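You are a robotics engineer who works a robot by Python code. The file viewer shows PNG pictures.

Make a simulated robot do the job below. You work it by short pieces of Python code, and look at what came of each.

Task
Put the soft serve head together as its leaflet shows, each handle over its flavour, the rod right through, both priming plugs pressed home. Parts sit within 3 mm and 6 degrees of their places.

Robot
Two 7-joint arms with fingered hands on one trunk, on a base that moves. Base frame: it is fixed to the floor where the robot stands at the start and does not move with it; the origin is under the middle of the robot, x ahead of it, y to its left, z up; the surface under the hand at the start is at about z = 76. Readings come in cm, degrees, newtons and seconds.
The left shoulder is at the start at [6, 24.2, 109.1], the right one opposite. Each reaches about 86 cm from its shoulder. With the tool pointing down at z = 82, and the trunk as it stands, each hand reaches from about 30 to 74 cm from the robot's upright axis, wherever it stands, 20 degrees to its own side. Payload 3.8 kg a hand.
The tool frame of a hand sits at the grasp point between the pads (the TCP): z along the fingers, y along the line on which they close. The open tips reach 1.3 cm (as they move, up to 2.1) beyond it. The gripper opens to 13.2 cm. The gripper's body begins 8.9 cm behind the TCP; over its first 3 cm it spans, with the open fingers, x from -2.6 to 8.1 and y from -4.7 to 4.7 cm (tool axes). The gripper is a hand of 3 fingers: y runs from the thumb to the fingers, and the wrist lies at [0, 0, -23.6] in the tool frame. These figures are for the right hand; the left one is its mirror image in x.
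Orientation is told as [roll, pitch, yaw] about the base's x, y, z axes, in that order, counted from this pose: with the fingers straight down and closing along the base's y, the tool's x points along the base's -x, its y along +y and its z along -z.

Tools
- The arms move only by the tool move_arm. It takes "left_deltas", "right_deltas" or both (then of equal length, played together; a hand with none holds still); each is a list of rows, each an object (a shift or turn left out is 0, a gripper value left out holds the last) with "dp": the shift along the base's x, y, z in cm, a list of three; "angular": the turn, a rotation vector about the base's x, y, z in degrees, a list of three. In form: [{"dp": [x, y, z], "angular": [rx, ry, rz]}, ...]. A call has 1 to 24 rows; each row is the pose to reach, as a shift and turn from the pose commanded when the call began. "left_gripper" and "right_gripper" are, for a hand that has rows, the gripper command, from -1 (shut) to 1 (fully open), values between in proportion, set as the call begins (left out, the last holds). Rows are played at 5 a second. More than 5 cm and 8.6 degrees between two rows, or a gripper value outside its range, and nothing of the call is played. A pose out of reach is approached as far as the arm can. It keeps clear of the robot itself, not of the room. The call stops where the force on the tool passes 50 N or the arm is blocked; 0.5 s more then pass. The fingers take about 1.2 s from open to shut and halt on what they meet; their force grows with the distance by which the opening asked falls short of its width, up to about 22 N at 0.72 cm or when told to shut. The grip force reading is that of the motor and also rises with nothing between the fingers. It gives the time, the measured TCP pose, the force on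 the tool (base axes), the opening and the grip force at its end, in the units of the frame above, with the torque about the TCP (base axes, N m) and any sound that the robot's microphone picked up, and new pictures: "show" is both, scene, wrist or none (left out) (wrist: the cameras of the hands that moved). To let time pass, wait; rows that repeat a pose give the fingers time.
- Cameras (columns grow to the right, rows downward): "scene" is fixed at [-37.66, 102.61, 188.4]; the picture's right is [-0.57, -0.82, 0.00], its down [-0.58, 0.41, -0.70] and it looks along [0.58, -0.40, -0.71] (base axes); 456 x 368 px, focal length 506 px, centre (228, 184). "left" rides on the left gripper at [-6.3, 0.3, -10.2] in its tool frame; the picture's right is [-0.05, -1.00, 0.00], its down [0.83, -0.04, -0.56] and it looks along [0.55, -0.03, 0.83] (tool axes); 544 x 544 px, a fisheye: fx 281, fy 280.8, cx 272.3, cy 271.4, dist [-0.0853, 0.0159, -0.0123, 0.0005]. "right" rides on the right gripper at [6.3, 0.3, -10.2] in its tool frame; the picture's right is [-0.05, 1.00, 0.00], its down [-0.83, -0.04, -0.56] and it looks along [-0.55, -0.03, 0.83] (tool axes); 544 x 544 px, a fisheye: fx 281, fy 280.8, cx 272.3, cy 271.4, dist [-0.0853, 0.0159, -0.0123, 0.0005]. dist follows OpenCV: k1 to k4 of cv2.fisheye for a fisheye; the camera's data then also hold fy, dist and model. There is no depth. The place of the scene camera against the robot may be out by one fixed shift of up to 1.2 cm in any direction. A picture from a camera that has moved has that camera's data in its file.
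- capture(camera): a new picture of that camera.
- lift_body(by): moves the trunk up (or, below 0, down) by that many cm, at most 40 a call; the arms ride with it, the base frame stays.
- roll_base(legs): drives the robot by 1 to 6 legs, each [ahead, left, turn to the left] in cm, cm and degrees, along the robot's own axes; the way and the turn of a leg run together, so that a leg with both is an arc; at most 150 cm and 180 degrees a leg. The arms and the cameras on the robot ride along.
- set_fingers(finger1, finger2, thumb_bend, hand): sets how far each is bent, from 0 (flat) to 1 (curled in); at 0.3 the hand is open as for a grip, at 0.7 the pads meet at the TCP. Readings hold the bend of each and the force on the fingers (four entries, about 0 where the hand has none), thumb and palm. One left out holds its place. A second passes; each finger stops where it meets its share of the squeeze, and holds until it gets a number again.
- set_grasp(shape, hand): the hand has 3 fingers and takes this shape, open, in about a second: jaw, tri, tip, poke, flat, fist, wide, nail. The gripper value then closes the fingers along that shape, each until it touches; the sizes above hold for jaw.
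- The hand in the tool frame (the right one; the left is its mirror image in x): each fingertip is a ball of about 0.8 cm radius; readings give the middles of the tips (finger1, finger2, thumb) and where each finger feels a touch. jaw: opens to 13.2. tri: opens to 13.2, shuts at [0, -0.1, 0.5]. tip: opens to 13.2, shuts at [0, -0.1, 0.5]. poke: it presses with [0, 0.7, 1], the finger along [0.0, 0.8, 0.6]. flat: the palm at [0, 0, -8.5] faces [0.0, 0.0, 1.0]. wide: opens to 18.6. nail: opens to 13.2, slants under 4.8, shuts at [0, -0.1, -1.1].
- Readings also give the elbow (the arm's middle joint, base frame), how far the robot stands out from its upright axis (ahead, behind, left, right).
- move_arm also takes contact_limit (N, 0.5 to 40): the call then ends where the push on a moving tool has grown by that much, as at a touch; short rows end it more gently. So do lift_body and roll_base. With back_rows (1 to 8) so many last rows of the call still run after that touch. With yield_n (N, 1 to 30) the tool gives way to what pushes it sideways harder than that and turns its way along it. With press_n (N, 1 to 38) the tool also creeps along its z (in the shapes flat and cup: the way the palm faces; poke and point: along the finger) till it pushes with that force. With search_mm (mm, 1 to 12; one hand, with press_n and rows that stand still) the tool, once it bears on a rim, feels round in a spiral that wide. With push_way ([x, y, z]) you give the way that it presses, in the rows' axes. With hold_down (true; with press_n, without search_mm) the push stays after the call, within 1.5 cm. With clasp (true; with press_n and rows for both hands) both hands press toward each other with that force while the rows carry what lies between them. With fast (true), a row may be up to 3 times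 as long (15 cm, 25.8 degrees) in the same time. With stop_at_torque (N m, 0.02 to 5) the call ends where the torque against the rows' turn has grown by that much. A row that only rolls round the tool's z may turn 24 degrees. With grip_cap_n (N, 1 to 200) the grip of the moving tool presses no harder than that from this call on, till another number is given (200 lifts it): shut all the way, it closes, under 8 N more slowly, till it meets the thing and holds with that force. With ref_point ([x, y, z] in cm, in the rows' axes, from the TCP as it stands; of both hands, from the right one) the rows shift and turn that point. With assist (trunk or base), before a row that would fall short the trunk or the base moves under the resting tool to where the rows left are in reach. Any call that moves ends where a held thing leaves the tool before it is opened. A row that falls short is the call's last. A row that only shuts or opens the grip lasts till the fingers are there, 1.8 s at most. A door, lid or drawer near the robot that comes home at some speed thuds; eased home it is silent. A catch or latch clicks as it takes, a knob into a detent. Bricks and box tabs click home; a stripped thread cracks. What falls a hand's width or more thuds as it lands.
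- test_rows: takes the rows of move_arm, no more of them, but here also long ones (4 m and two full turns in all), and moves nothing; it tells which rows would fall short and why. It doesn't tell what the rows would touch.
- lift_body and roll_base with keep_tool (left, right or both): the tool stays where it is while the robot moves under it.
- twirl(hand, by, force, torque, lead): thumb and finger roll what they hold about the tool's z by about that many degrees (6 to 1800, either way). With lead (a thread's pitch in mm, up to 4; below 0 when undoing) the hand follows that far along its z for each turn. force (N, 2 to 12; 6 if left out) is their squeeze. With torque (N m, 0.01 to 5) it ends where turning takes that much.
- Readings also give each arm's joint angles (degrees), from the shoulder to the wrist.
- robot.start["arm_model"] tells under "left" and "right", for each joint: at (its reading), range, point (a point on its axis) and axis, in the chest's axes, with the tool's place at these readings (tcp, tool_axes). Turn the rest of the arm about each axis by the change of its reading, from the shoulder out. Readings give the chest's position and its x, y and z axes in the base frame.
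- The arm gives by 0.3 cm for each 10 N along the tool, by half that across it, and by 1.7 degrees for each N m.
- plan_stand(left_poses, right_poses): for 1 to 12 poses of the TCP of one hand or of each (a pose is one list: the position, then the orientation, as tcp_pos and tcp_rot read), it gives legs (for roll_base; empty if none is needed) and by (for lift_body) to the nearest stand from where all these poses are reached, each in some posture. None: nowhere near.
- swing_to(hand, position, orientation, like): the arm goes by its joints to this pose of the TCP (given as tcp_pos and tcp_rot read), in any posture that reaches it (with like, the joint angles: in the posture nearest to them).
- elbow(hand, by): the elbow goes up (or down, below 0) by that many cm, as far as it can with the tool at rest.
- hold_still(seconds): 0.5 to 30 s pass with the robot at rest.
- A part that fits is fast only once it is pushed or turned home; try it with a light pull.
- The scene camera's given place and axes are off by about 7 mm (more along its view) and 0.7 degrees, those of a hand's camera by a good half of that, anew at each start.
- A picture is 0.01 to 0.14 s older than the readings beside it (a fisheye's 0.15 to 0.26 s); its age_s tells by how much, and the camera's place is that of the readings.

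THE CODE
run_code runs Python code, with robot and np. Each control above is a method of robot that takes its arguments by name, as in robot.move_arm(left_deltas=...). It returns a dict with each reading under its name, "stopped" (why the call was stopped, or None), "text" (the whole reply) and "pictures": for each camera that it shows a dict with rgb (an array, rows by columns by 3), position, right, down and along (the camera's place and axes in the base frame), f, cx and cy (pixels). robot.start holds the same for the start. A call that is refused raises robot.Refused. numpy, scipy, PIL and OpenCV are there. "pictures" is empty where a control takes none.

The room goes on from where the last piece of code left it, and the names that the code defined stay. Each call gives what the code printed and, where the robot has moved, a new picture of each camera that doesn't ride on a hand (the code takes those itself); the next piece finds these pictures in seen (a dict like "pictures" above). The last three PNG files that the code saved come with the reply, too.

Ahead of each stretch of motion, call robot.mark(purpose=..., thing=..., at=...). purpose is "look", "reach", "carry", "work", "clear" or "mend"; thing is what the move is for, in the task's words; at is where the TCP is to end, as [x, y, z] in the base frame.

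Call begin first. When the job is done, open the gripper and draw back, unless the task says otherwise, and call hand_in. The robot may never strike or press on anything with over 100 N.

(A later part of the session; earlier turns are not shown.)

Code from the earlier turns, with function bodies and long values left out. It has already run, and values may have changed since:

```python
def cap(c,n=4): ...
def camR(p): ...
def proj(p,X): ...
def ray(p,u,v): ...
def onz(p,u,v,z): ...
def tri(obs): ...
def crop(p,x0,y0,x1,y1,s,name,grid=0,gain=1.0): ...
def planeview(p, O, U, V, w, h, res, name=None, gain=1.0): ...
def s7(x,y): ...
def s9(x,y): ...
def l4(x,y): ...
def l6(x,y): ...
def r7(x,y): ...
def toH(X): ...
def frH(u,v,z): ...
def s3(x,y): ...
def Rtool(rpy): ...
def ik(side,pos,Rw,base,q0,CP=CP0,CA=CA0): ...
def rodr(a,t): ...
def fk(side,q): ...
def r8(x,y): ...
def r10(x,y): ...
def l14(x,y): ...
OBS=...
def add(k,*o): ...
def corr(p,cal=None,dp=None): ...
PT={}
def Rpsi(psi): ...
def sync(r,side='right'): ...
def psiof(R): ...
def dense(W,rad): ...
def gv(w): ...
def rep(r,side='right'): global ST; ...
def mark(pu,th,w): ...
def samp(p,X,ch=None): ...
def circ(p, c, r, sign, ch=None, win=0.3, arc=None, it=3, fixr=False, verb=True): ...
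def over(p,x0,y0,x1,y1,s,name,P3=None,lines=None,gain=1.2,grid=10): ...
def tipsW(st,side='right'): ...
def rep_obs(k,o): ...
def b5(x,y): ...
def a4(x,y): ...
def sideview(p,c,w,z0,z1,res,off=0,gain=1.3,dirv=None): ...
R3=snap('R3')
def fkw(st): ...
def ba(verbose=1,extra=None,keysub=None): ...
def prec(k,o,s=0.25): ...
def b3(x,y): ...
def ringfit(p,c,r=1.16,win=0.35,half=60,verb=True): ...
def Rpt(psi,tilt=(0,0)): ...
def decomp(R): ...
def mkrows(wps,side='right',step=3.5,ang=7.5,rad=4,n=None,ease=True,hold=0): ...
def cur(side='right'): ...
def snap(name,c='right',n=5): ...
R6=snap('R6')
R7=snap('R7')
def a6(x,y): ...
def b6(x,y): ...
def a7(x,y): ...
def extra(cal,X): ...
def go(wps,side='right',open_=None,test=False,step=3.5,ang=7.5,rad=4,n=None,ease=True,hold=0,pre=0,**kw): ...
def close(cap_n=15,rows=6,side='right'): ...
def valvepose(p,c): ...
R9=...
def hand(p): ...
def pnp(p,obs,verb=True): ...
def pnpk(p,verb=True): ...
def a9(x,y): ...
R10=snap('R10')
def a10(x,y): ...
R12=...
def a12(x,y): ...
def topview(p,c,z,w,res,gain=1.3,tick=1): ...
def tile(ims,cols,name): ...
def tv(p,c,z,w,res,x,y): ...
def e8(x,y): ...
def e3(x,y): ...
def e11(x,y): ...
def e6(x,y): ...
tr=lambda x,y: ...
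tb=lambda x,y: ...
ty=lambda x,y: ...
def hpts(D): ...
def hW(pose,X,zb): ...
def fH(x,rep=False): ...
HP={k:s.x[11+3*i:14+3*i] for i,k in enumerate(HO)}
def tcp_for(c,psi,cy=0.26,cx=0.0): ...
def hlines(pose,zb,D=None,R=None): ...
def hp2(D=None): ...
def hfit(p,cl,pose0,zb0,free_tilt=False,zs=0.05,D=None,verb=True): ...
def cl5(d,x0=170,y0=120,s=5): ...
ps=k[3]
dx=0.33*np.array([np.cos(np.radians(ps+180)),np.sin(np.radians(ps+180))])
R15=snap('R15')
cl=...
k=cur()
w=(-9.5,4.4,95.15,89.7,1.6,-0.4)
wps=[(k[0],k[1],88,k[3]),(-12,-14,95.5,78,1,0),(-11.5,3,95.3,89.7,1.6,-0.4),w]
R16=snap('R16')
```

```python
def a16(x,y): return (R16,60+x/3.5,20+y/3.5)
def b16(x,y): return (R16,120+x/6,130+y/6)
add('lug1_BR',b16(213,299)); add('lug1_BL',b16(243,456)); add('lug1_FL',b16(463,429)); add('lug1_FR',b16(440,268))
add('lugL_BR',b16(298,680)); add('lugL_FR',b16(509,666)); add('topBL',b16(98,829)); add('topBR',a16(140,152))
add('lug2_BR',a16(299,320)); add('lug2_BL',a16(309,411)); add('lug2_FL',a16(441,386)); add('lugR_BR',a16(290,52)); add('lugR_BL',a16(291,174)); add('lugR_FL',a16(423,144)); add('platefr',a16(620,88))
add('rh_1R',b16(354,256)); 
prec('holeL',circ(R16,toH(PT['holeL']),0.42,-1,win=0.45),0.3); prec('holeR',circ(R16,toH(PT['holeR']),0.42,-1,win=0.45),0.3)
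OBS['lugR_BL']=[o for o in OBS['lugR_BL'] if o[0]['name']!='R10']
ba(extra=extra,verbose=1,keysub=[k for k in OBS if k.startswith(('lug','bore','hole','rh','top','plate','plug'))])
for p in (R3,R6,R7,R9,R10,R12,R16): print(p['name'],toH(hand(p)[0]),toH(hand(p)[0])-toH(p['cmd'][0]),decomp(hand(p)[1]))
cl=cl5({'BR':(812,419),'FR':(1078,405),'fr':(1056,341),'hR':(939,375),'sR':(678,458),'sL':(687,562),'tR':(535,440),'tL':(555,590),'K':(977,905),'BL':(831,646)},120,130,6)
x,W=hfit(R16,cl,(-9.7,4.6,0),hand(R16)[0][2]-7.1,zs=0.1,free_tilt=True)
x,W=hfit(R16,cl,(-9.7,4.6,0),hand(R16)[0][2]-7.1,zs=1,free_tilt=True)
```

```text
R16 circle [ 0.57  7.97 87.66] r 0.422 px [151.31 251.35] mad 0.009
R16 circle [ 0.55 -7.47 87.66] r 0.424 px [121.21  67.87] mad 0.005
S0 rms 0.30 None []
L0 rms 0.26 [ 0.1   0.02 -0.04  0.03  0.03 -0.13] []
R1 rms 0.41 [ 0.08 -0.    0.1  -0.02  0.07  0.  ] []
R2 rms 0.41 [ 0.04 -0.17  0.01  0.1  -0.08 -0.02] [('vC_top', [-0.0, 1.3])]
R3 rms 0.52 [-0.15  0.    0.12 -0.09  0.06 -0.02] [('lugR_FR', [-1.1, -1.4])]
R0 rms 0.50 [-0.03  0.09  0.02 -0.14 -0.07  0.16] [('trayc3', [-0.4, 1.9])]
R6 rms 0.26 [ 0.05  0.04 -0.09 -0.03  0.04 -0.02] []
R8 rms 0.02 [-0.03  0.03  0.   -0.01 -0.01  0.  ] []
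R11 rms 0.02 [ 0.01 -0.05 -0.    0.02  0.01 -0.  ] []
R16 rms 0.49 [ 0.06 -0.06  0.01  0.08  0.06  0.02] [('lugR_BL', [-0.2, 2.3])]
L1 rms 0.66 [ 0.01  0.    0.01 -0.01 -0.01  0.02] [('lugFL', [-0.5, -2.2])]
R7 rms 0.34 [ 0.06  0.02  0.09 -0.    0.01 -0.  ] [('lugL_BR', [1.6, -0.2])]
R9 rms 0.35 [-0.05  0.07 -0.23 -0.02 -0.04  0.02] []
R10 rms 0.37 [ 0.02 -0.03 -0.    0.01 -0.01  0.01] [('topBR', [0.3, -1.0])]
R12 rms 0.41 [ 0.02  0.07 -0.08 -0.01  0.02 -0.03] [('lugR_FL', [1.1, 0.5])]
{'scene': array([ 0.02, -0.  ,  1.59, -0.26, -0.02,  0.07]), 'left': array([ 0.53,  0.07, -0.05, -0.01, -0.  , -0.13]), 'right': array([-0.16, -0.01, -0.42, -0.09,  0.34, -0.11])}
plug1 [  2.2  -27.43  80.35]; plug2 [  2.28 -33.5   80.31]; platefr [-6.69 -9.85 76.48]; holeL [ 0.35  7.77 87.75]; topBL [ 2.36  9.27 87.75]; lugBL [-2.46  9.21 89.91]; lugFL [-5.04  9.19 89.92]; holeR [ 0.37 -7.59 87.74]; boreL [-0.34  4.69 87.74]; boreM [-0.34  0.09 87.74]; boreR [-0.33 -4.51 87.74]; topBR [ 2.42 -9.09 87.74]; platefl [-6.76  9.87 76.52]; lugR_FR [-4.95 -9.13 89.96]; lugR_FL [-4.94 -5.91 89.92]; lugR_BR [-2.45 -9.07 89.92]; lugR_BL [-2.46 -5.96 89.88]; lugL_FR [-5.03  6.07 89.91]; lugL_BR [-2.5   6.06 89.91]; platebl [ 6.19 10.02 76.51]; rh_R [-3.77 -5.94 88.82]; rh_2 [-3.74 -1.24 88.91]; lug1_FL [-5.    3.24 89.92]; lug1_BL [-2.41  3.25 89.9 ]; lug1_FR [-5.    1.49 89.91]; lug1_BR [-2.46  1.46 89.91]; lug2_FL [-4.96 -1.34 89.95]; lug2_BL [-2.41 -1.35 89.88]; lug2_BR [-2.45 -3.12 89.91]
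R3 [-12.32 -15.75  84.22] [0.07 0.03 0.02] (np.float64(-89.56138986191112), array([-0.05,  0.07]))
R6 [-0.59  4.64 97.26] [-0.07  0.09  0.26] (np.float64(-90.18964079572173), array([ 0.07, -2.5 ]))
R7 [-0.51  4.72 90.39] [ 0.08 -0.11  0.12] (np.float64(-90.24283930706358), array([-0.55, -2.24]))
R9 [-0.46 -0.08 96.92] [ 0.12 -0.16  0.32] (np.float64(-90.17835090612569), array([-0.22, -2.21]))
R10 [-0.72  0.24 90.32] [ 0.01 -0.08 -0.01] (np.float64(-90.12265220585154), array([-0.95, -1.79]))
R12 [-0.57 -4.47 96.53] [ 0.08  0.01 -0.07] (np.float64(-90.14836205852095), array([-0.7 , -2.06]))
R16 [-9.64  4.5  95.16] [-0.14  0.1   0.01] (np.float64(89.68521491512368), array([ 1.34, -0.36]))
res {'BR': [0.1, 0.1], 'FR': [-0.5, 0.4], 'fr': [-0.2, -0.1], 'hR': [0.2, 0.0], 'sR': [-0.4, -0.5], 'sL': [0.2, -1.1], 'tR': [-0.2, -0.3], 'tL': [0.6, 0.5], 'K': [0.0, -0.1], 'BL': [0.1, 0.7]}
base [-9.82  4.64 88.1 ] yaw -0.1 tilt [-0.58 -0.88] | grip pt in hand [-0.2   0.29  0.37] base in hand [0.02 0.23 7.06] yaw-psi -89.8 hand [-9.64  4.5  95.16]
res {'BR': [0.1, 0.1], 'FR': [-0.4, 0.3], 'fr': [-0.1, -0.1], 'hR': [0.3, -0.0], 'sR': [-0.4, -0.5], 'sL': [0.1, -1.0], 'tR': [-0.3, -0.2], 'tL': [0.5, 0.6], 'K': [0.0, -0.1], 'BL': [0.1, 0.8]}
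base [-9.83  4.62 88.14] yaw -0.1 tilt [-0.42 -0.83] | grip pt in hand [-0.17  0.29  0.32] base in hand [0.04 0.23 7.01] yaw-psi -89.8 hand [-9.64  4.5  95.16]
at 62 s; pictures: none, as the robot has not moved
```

```python
r=go([(-7.5,4.38,94.98,89.75,2.0,0.3),(-3.85,4.38,94.95,89.75,2.0,0.3)],step=0.5,rad=0.5,contact_limit=4)
R17=snap('R17')
over(R17,150,100,350,300,6,'b.png',P3={},gain=1.5)
```

```text
t 64.4 stopped: stopped in row 11 (right hand): the force on the tool changed by as much as was asked; the commanded pose now lies on the row's line, as far along as the tool got | uvz [-5.56  4.42 94.89] rot [0.7, -1.6, 112.4] psi 90.1 | F [-1.41 -0.28 -0.8 ] T [0.   0.06 0.05] | w 1.21 gf 15.4
   ff [5.7, 10.0, 0.1, 0.0, 12.0, 0.0] tips [[1.2, 1.0, 0.55], [-1.23, 1.45, 0.41], [-0.01, -1.42, 0.37]] q [122.7, 22.7, -73.1, 77.6, 99.2, -92.1, -98.2]
    ["right joints allow a turn about the tool's z of: [300.0, -70.0]", "stopped in row 11 (right hand): the force on the tool changed by as much as was asked; the commanded pose now lies on the row's line, as far along as the tool got"]
   cmd now [-5.59  4.38 94.96 89.75  2.    0.3 ]
   touch [[0.66, 0.7, 0.47], [-0.87, 1.03, 0.34], [-0.13, -0.9, 0.28]]
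at 64 s; pictures: scene, b.png
```

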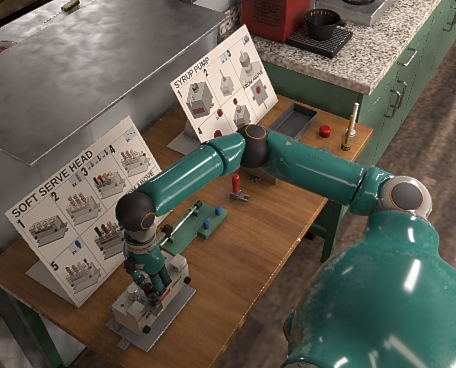

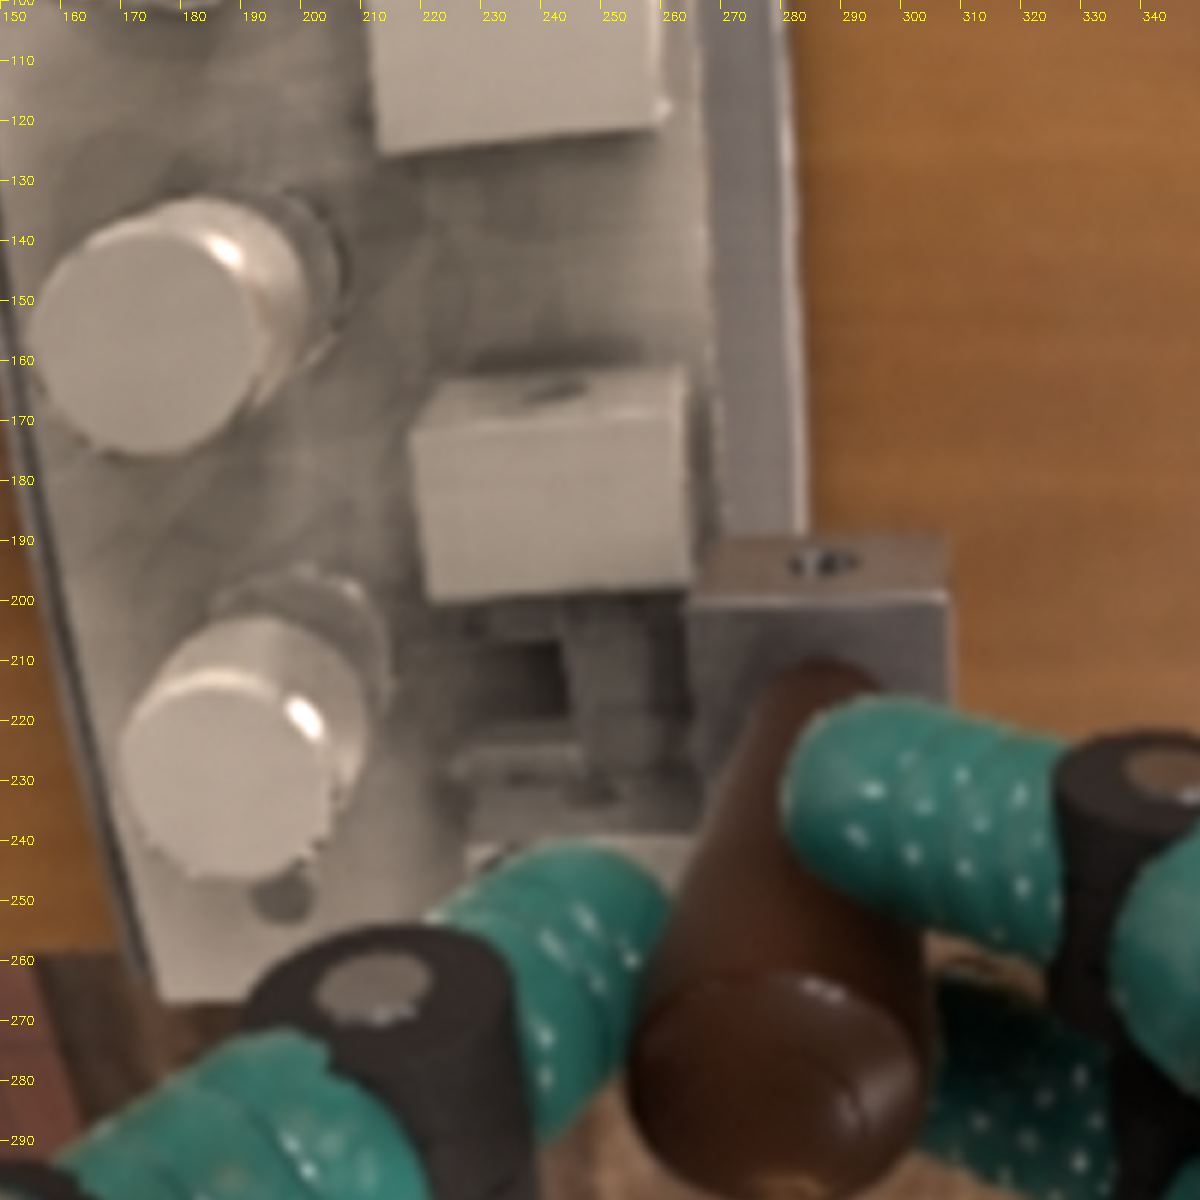

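```python
def b17(x,y): return (R17,150+x/6,100+y/6)
add('lug1_BR',b17(411,433)); add('lug1_BL',b17(428,603)); add('lug1_FL',b17(694,587)); add('lug1_FR',b17(686,411)); add('lug2_BL',b17(381,156)); add('lug2_FL',b17(660,125)); add('topBL',b17(162,1001)); add('lugL_BR',b17(466,846))
prec('holeR',circ(R17,toH(PT['holeR']),0.42,-1,win=0.45),0.3); prec('holeL',circ(R17,toH(PT['holeL']),0.42,-1,win=0.3,arc=(100,330),fixr=True),0.5)
pnpk(R17)
cl=cl5({'BR':(689,598),'FR':(949,594),'fr':(950,537),'hR':(825,563),'sR':(558,641),'sL':(572,743),'tL':(452,768),'K':(775,1086)},150,100,6)
x,W=hfit(R17,cl,(-6.3,4.6,0),hand(R17)[0][2]-7.1,zs=0.1,free_tilt=True)
print({n:toH(W(X)) for n,X in hp2().items() if n in('BR','BL','br','bl')})
tile([topview(R17,(-4.5,4.6),89.9,8,80,1.8),topview(R16,(-7,4.6),89.9,10,64,1.8)],2,'a.png')
over(R17,200,150,330,260,9,'b.png',P3={},gain=2.2)
```

```text
R17 circle [ 0.18 -7.7  87.74] r 0.432 px [171.92  48.25] mad 0.004
R17 circle [ 0.16  7.73 87.75] r 0.420 px [197.01 249.52] mad 0.017
R17 pnp [-0.23  0.01  0.12 -0.06 -0.03  0.01] res [0.3 0.6 0.3 0.5 0.8 0.2 1.1 0.2 0.5 0.5] hand [-5.41  4.45 94.94] (np.float64(89.97506920377081), array([1.68, 0.63])) hand-cmd [ 0.18  0.07 -0.03]
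res {'BR': [-0.2, 1.1], 'FR': [0.1, 0.7], 'fr': [-0.6, -0.6], 'hR': [-0.1, 0.2], 'sR': [0.9, -0.6], 'sL': [0.6, -0.9], 'tL': [-0.4, 0.4], 'K': [0.0, -0.2]}
base [-6.51  4.76 87.99] yaw 1.6 tilt [0.97 6.76] | grip pt in hand [-0.19  0.31  0.3 ] base in hand [-0.1   1.02  6.96] yaw-psi -88.4 hand [-5.41  4.45 94.94]
{'BL': array([-5.04,  6.05, 89.96]), 'BR': array([-4.97,  3.47, 89.91]), 'br': array([-5.22,  3.51, 87.81]), 'bl': array([-5.29,  6.09, 87.87])}
at 64 s; pictures: a.png, b.png
```

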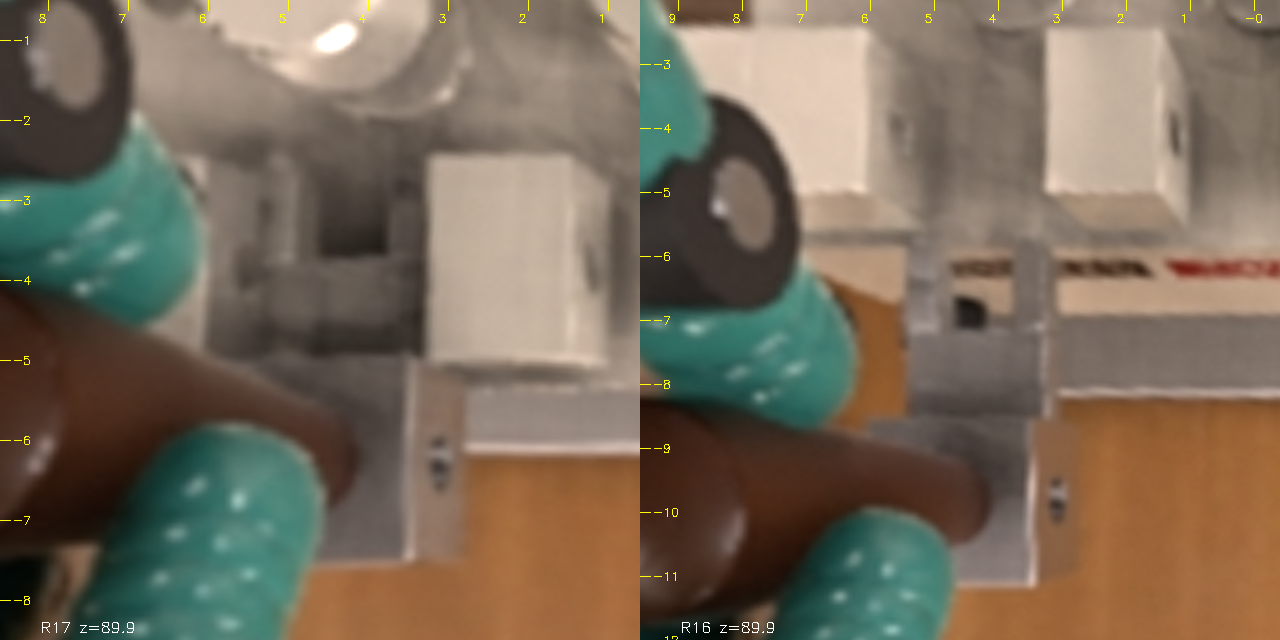

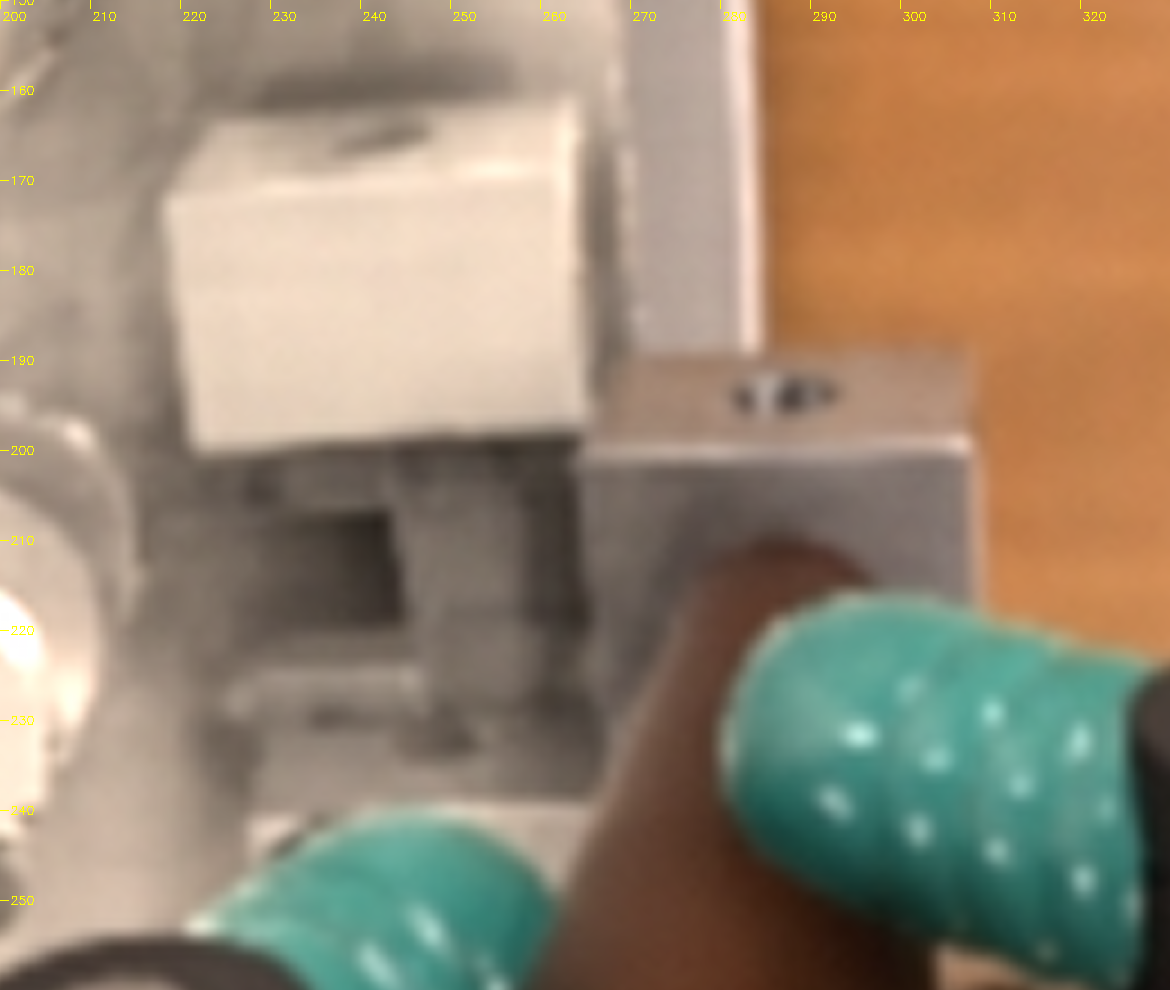

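```python
w=(-6.65,4.28,95.0,89.3,1.5,-2.7)
mark('mend','chocolate handle',w)
r=go([w],step=0.5,ang=1.5,n=3,ease=False)
R18=snap('R18')
over(R18,150,100,350,300,6,'b.png',P3={},gain=1.8)
```

```text
t 65.4 stopped: None | uvz [-6.72  4.42 94.78] rot [-2.8, -1.5, 111.6] psi 89.3 | F [ 0.05 -0.13 -0.9 ] T [ 0.03 -0.02 -0.02] | w 1.21 gf 14.6
   ff [5.2, 9.4, 0.0, 0.0, 12.3, 0.0] tips [[1.2, 1.0, 0.55], [-1.23, 1.45, 0.41], [-0.01, -1.42, 0.37]] q [123.3, 23.8, -73.7, 83.5, 96.7, -90.9, -92.6]
    ["right joints allow a turn about the tool's z of: [270.0, -80.0]"]
   read-cmd [-0.07  0.14 -0.22]
   touch [[0.64, 0.71, 0.52], [-0.87, 1.04, 0.38], [-0.13, -0.83, 0.28]]
at 65 s; pictures: scene, b.png
```

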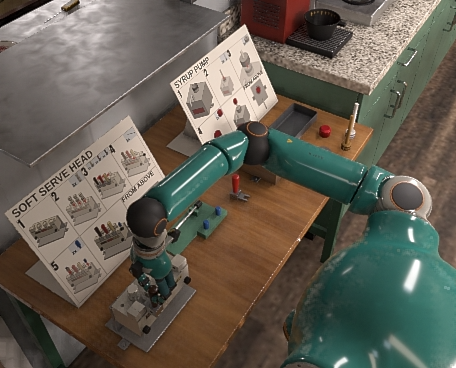

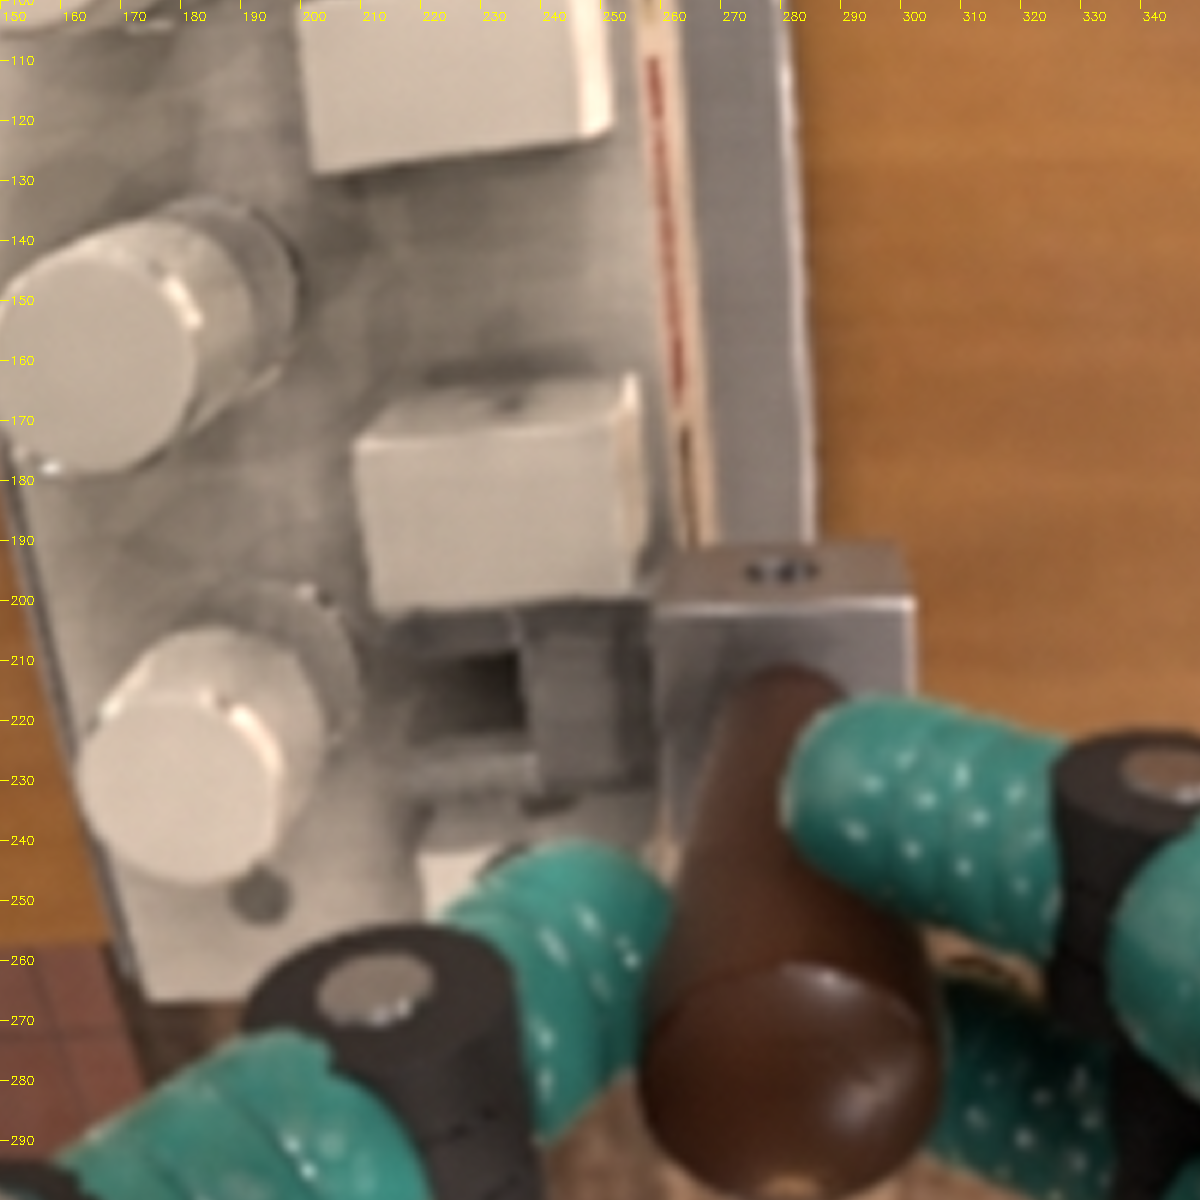

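```python
def b18(x,y): return (R18,150+x/6,100+y/6)
add('lug1_BR',b18(354,442)); add('lug1_BL',b18(375,615)); add('lug1_FL',b18(632,594)); add('lug1_FR',b18(616,419)); add('lug2_BL',b18(314,176)); add('lug2_FL',b18(584,139)); add('topBL',b18(150,1000)); add('lugL_BR',b18(417,853))
prec('holeR',circ(R18,toH(PT['holeR']),0.42,-1,win=0.45),0.3); prec('holeL',circ(R18,toH(PT['holeL']),0.42,-1,win=0.3,fixr=True),0.4)
pnpk(R18)
cl=cl5({'BR':(655,610),'FR':(916,602),'fr':(900,539),'hR':(782,571),'sR':(520,650),'sL':(531,755),'tL':(402,778),'K':(791,1080)},150,100,6)
x,W=hfit(R18,cl,(-6.3,4.6,0),hand(R18)[0][2]-7.1,zs=0.1,free_tilt=True)
print({n:toH(W(X)) for n,X in hp2().items() if n in('BR','BL','br','bl')})
tile([topview(R18,(-5,4.6),89.9,8,110,2.0)],1,'a.png')
```

```text
R18 circle [-0.01 -7.77 87.74] r 0.434 px [164.1   53.29] mad 0.004
R18 circle [-0.09  7.66 87.75] r 0.420 px [193.17 249.53] mad 0.011
R18 pnp [-0.46  0.06  0.18 -0.1  -0.07  0.12] res [0.3 0.2 0.6 0.5 0.9 0.6 0.8 0.6 0.5 0.4] hand [-6.29  4.41 94.88] (np.float64(89.1264150568023), array([ 1.55, -2.67])) hand-cmd [ 0.36  0.13 -0.12]
res {'BR': [-0.3, 0.2], 'FR': [-0.3, 0.1], 'fr': [-0.0, 0.2], 'hR': [0.2, 0.0], 'sR': [0.1, -0.5], 'sL': [0.1, -1.2], 'tL': [0.1, 0.8], 'K': [0.1, -0.0]}
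base [-6.46  4.82 87.81] yaw -0.6 tilt [ 1.62 -1.05] | grip pt in hand [-0.2   0.3   0.36] base in hand [-0.21  0.49  7.06] yaw-psi -89.8 hand [-6.29  4.41 94.88]
{'BL': array([-5.21,  6.03, 89.98]), 'BR': array([-5.24,  3.45, 89.91]), 'br': array([-5.2 ,  3.51, 87.8 ]), 'bl': array([-5.17,  6.09, 87.87])}
at 65 s; pictures: a.png
```

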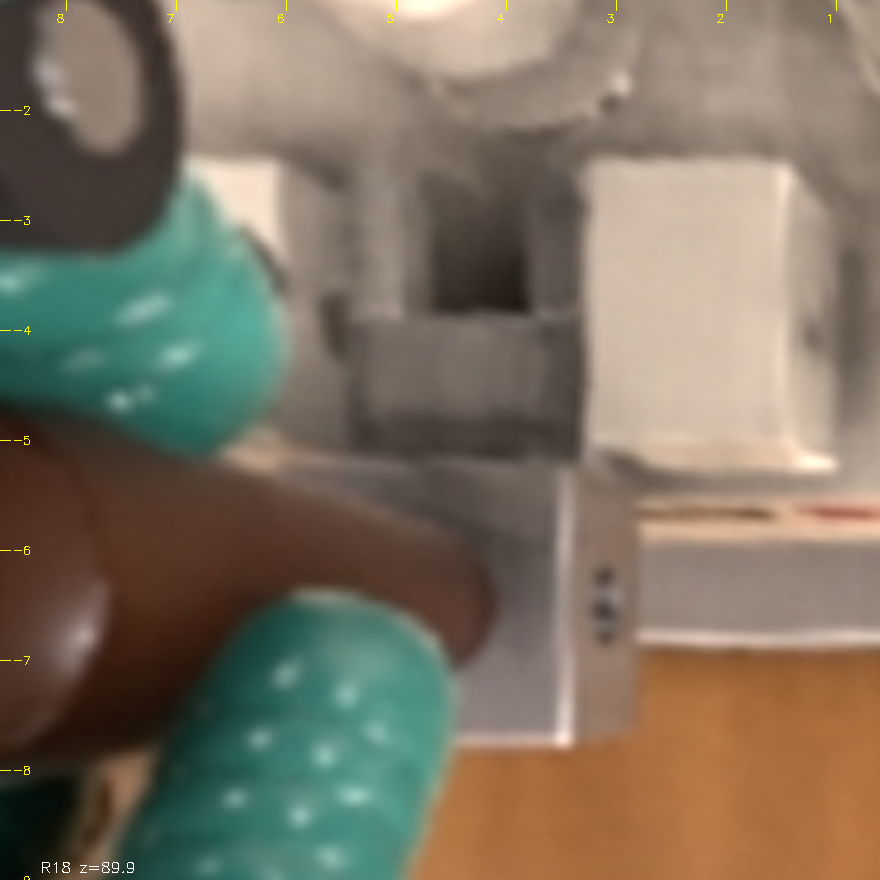

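```python
print(R18['age_s'],R17['age_s'],R16['age_s'])
r=robot.hold_still(seconds=0.5); rep(r)
R19=snap('R19'); print(R19['age_s'],toH(R19['position']),toH(R18['position']))
over(R19,150,100,350,300,6,'b.png',P3={},gain=1.8)
```

```text
0.25 0.244 0.232
t 65.9 stopped: None | uvz [-6.71  4.44 94.8 ] rot [-2.8, -1.5, 111.6] psi 89.3 | F [-0.41  0.06 -0.8 ] T [ 0.01  0.03 -0.03] | w 1.21 gf 14.4
   ff [5.1, 9.4, 0.0, 0.0, 12.3, 0.0] tips [[1.2, 1.0, 0.55], [-1.23, 1.45, 0.41], [-0.01, -1.42, 0.37]] q [123.3, 23.7, -73.7, 83.4, 96.8, -90.9, -92.6]
0.224 [ -7.61  -2.27 104.97] [ -7.64  -2.28 104.96]
at 66 s; pictures: scene, b.png
```

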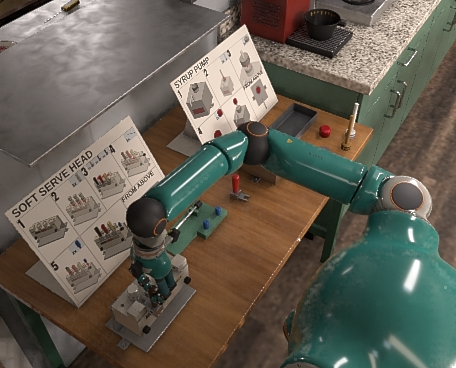

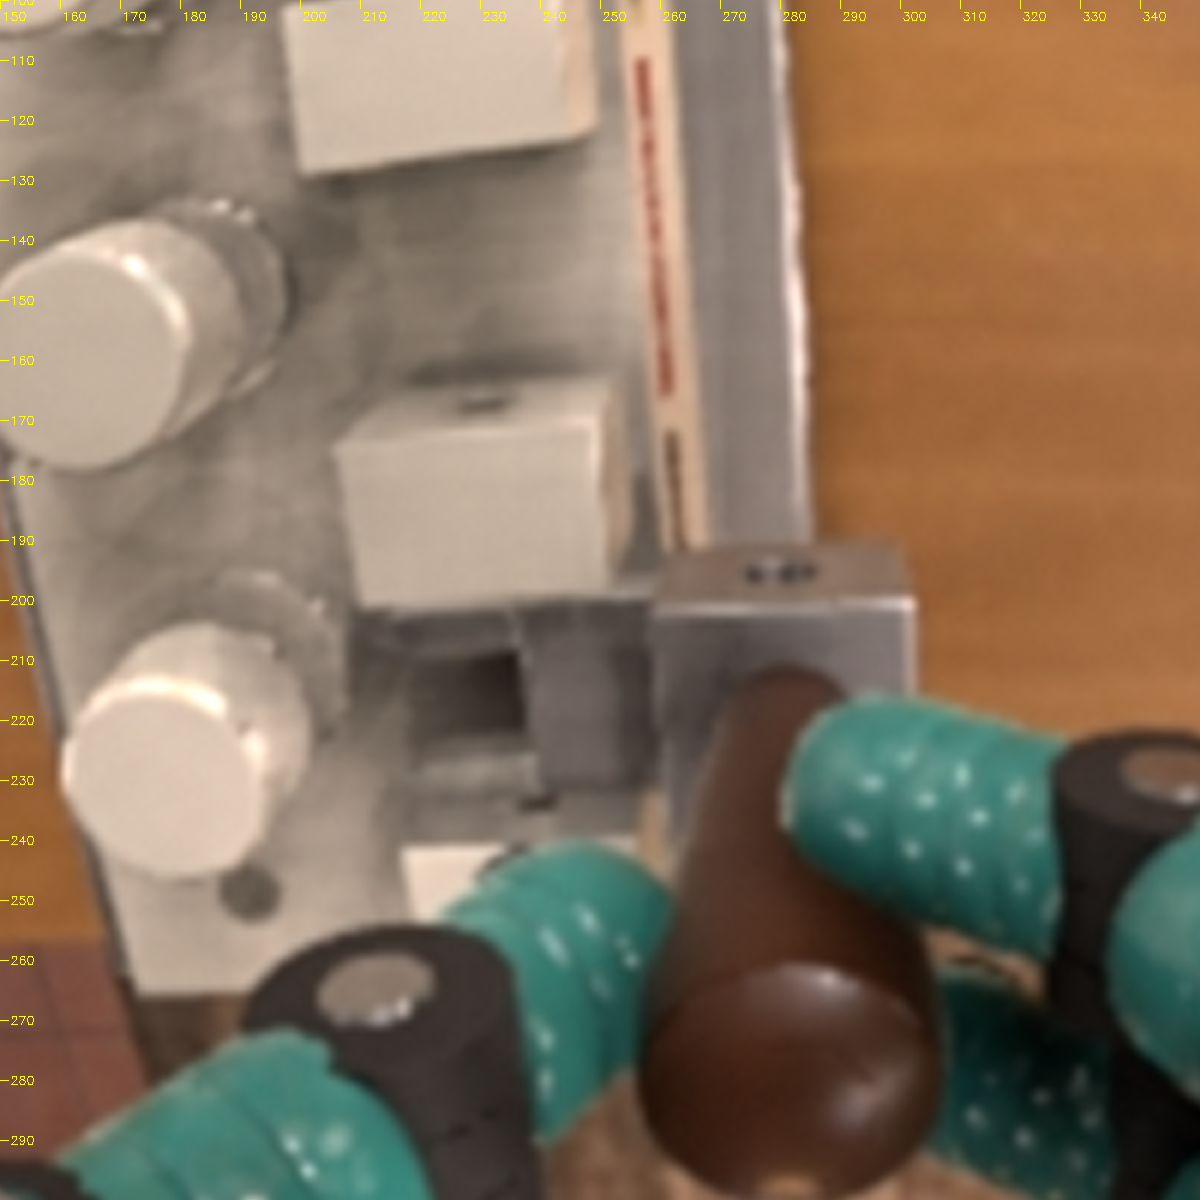

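```python
def b19(x,y): return (R19,150+x/6,100+y/6)
for k in OBS: OBS[k]=[o for o in OBS[k] if o[0]['name'] not in('R17','R18')]
add('lug1_BR',b19(335,446)); add('lug1_BL',b19(357,612)); add('lug1_FL',b19(612,594)); add('lug1_FR',b19(596,422)); add('lug2_BL',b19(301,177)); add('lug2_FL',b19(566,140)); add('topBL',b19(138,995)); add('lugL_BR',b19(402,847))
prec('holeR',circ(R19,toH(PT['holeR']),0.42,-1,win=0.45),0.3); prec('holeL',circ(R19,toH(PT['holeL']),0.42,-1,win=0.3,fixr=True),0.4)
pnpk(R19)
cl=cl5({'BR':(655,610),'FR':(916,602),'fr':(900,539),'hR':(782,572),'sR':(520,650),'sL':(531,755),'tL':(402,778),'K':(791,1080)},150,100,6)
x,W=hfit(R19,cl,(-6.3,4.6,0),hand(R19)[0][2]-7.1,zs=0.1,free_tilt=True)
print({n:toH(W(X)) for n,X in hp2().items() if n in('BR','BL','br','bl')})
tile([topview(R19,(-5,4.6),89.9,8,110,2.0)],1,'a.png')
```

```text
R19 circle [ 0.07 -7.73 87.74] r 0.428 px [163.23  53.91] mad 0.006
R19 circle [ 0.04  7.6  87.75] r 0.420 px [191.46 248.84] mad 0.011
R19 pnp [-0.27  0.1   0.07 -0.09 -0.03 -0.04] res [0.1 0.1 0.1 0.5 0.5 0.3 0.3 0.3 0.4 0.5] hand [-6.48  4.4  94.98] (np.float64(89.29532516377138), array([ 1.53, -2.68])) hand-cmd [ 0.17  0.12 -0.02]
res {'BR': [-0.3, 0.2], 'FR': [-0.3, 0.1], 'fr': [-0.0, 0.2], 'hR': [0.2, -0.1], 'sR': [0.1, -0.5], 'sL': [0.1, -1.2], 'tL': [0.1, 0.8], 'K': [0.1, -0.0]}
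base [-6.64  4.81 87.92] yaw -0.5 tilt [ 1.62 -1.06] | grip pt in hand [-0.21  0.31  0.36] base in hand [-0.21  0.49  7.06] yaw-psi -89.8 hand [-6.48  4.4  94.98]
{'BL': array([-5.4 ,  6.03, 90.08]), 'BR': array([-5.42,  3.44, 90.01]), 'br': array([-5.38,  3.5 , 87.9 ]), 'bl': array([-5.36,  6.09, 87.98])}
at 66 s; pictures: a.png
```

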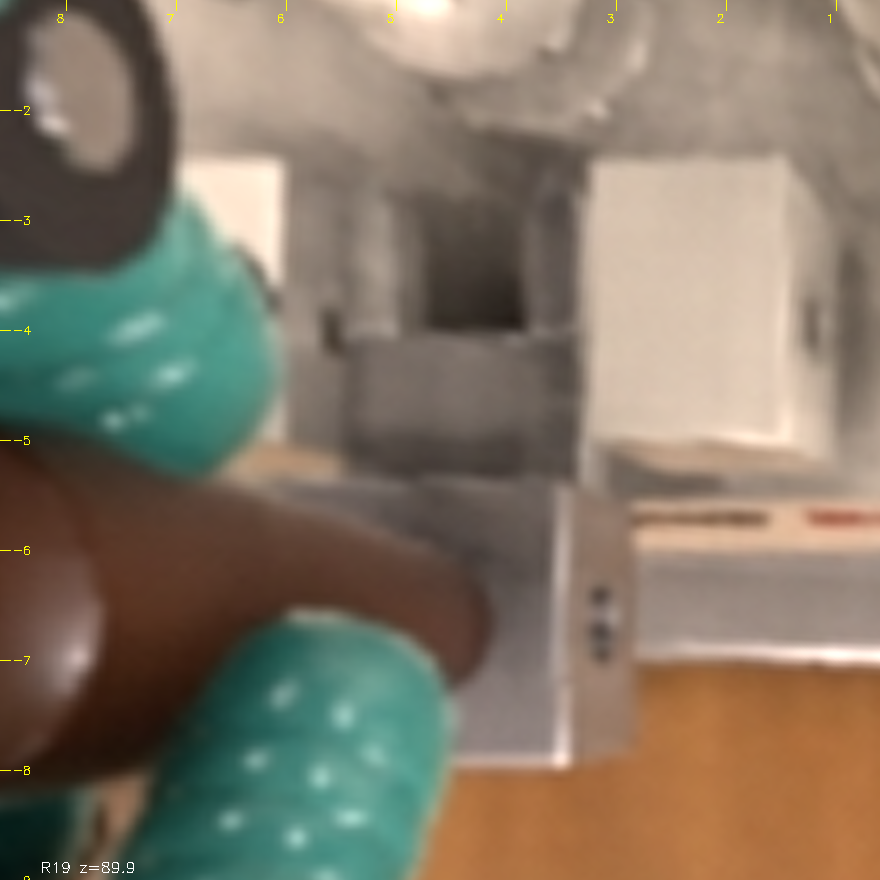

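```python
mark('carry','chocolate handle',(-3.7,4.25,94.8))
r=go([(-6.6,4.24,95.0,89.8,0.2,-1.9),(-4.15,4.25,94.97,89.8,0.2,-1.9)],step=0.3,ang=0.8,rad=0.02,contact_limit=3,hold=2)
R20=snap('R20')
over(R20,150,100,350,300,6,'b.png',P3={},gain=1.8)
```

```text
t 69.1 stopped: None | uvz [-4.09  4.55 94.76] rot [-1.9, -0.1, 112.1] psi 89.8 | F [-0.   -0.54 -1.  ] T [-0.01  0.04  0.01] | w 1.21 gf 14.7
   ff [5.4, 9.5, 0.0, 0.1, 12.4, 0.1] tips [[1.2, 1.0, 0.55], [-1.23, 1.45, 0.41], [-0.01, -1.42, 0.37]] q [123.3, 21.5, -73.9, 75.4, 96.8, -92.8, -99.1]
    ["right joints allow a turn about the tool's z of: [300.0, -70.0]"]
   read-cmd [ 0.06  0.3  -0.21]
   touch [[0.77, 0.76, 0.49], [-0.91, 1.1, 0.45], [0.0, -0.79, 0.26]]
at 69 s; pictures: scene, b.png
```

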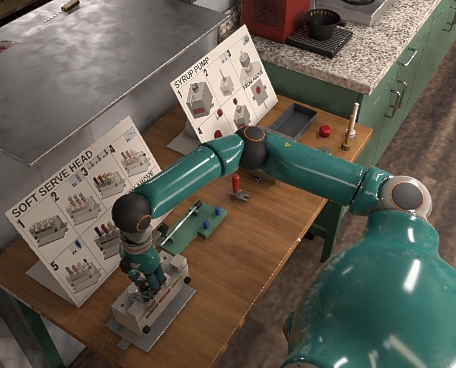

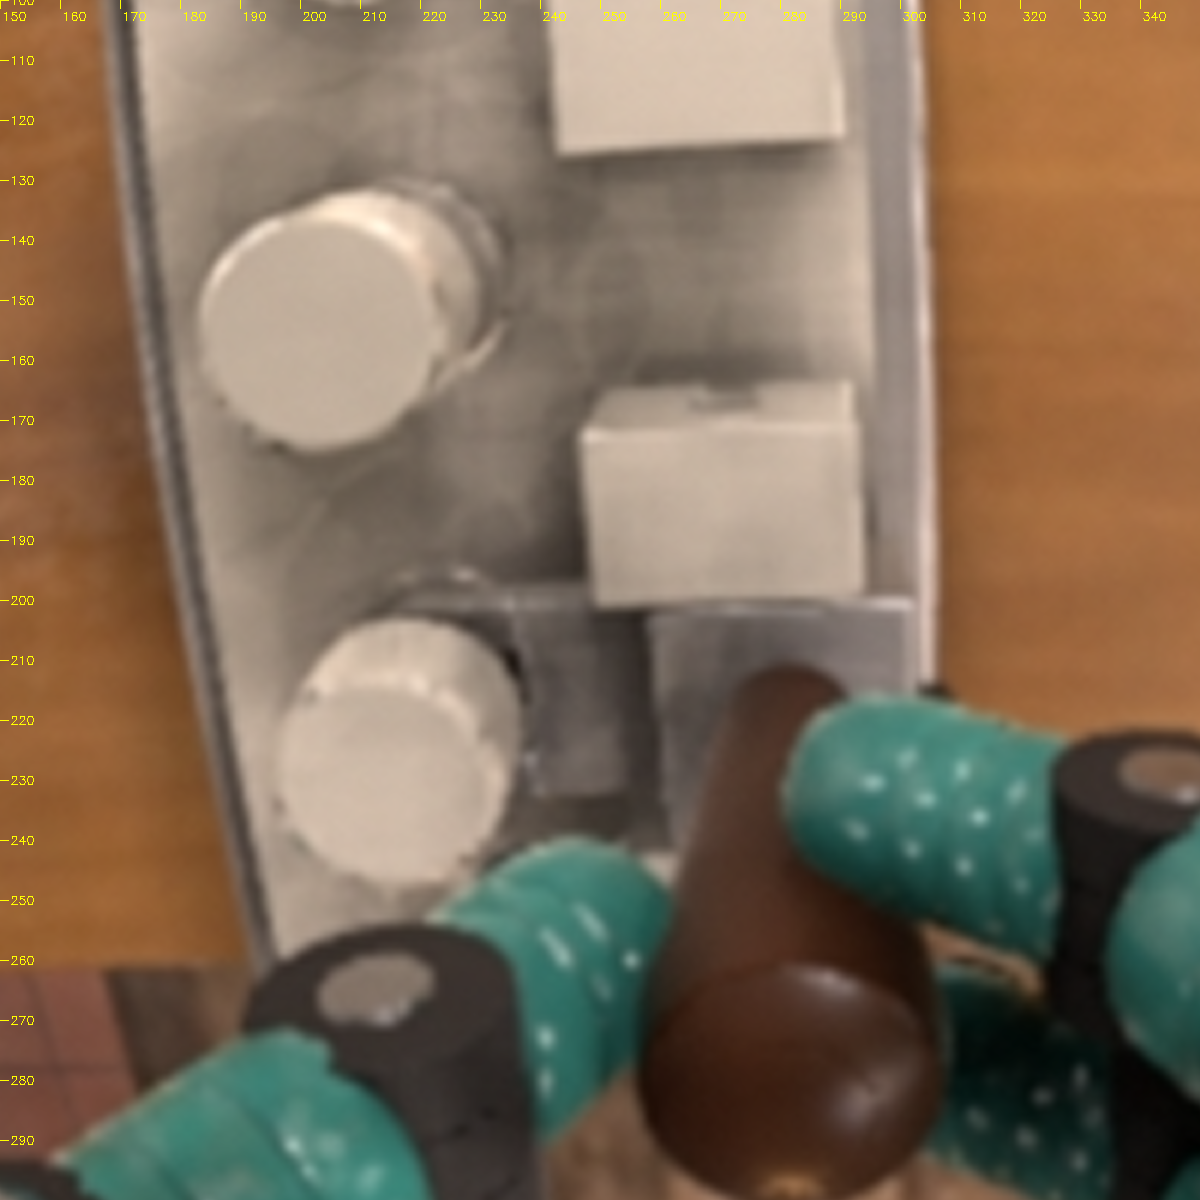

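```python
r=go([(-3.65,4.25,94.95,89.8,0.2,-1.9),(-3.65,4.25,94.70,89.8,0.2,-1.9)],step=0.2,rad=0.05,ease=False,contact_limit=3,hold=2)
R21=snap('R21')
over(R21,190,150,330,260,8,'b.png',P3={},gain=1.8)
```

```text
t 70.7 stopped: stopped in row 5 (right hand): the force on the tool changed by as much as was asked; the commanded pose now lies on the row's line, as far along as the tool got | uvz [-3.69  4.33 94.69] rot [-1.9, -0.1, 112.1] psi 89.8 | F [ 0.63 -0.04  0.2 ] T [ 0.02 -0.02  0.02] | w 1.21 gf 15.3
   ff [5.5, 9.8, 0.0, 0.0, 12.9, 0.1] tips [[1.2, 1.0, 0.55], [-1.17, 1.62, 0.38], [-0.01, -1.42, 0.37]] q [123.3, 21.1, -73.9, 73.9, 96.6, -92.9, -100.1]
    ["right joints allow a turn about the tool's z of: [300.0, -70.0]", "stopped in row 5 (right hand): the force on the tool changed by as much as was asked; the commanded pose now lies on the row's line, as far along as the tool got"]
   cmd now [-3.65  4.25 94.7  89.8   0.2  -1.9 ]
   touch [[0.77, 0.75, 0.59], [-0.84, 1.1, 0.33], [-0.13, -0.81, 0.36]]
at 71 s; pictures: scene, b.png
```

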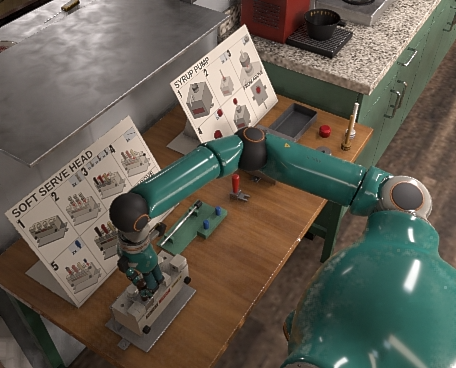

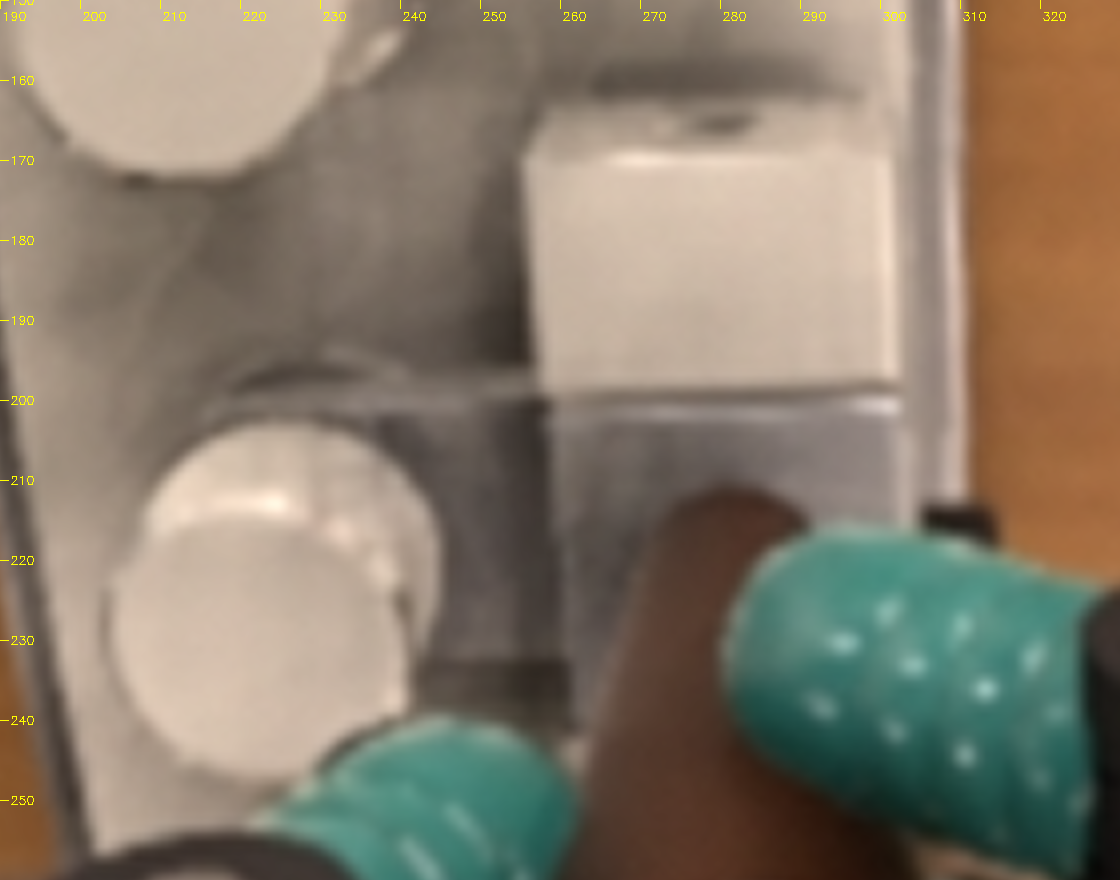

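```python
mark('clear','chocolate handle',(-3.65,4.25,98.5))
r=go([(-3.65,4.25,98.5,89.8,0.2,-1.9)],open_=3.8,pre=3,step=1.6,ease=False,hold=1)
R22=snap('R22')
over(R22,190,130,340,260,8,'b.png',P3={},gain=1.8)
```

```text
t 73.3 stopped: None | uvz [-3.87  4.48 98.53] rot [-1.9, -0.1, 112.1] psi 89.8 | F [ 0.35  0.07 -0.5 ] T [0.01 0.01 0.03] | w 3.91 gf 0.0
   ff [0.0, 0.0, 0.0, 0.0, 0.0, 0.0] tips [[1.22, 2.69, 0.52], [-1.2, 2.7, 0.49], [0.0, -2.88, 0.41]] q [126.4, 21.2, -71.4, 71.6, 98.5, -96.4, -101.1]
    ["right joints allow a turn about the tool's z of: [280.0, -70.0]"]
   read-cmd [-0.22  0.23  0.03]
at 73 s; pictures: scene, b.png
```

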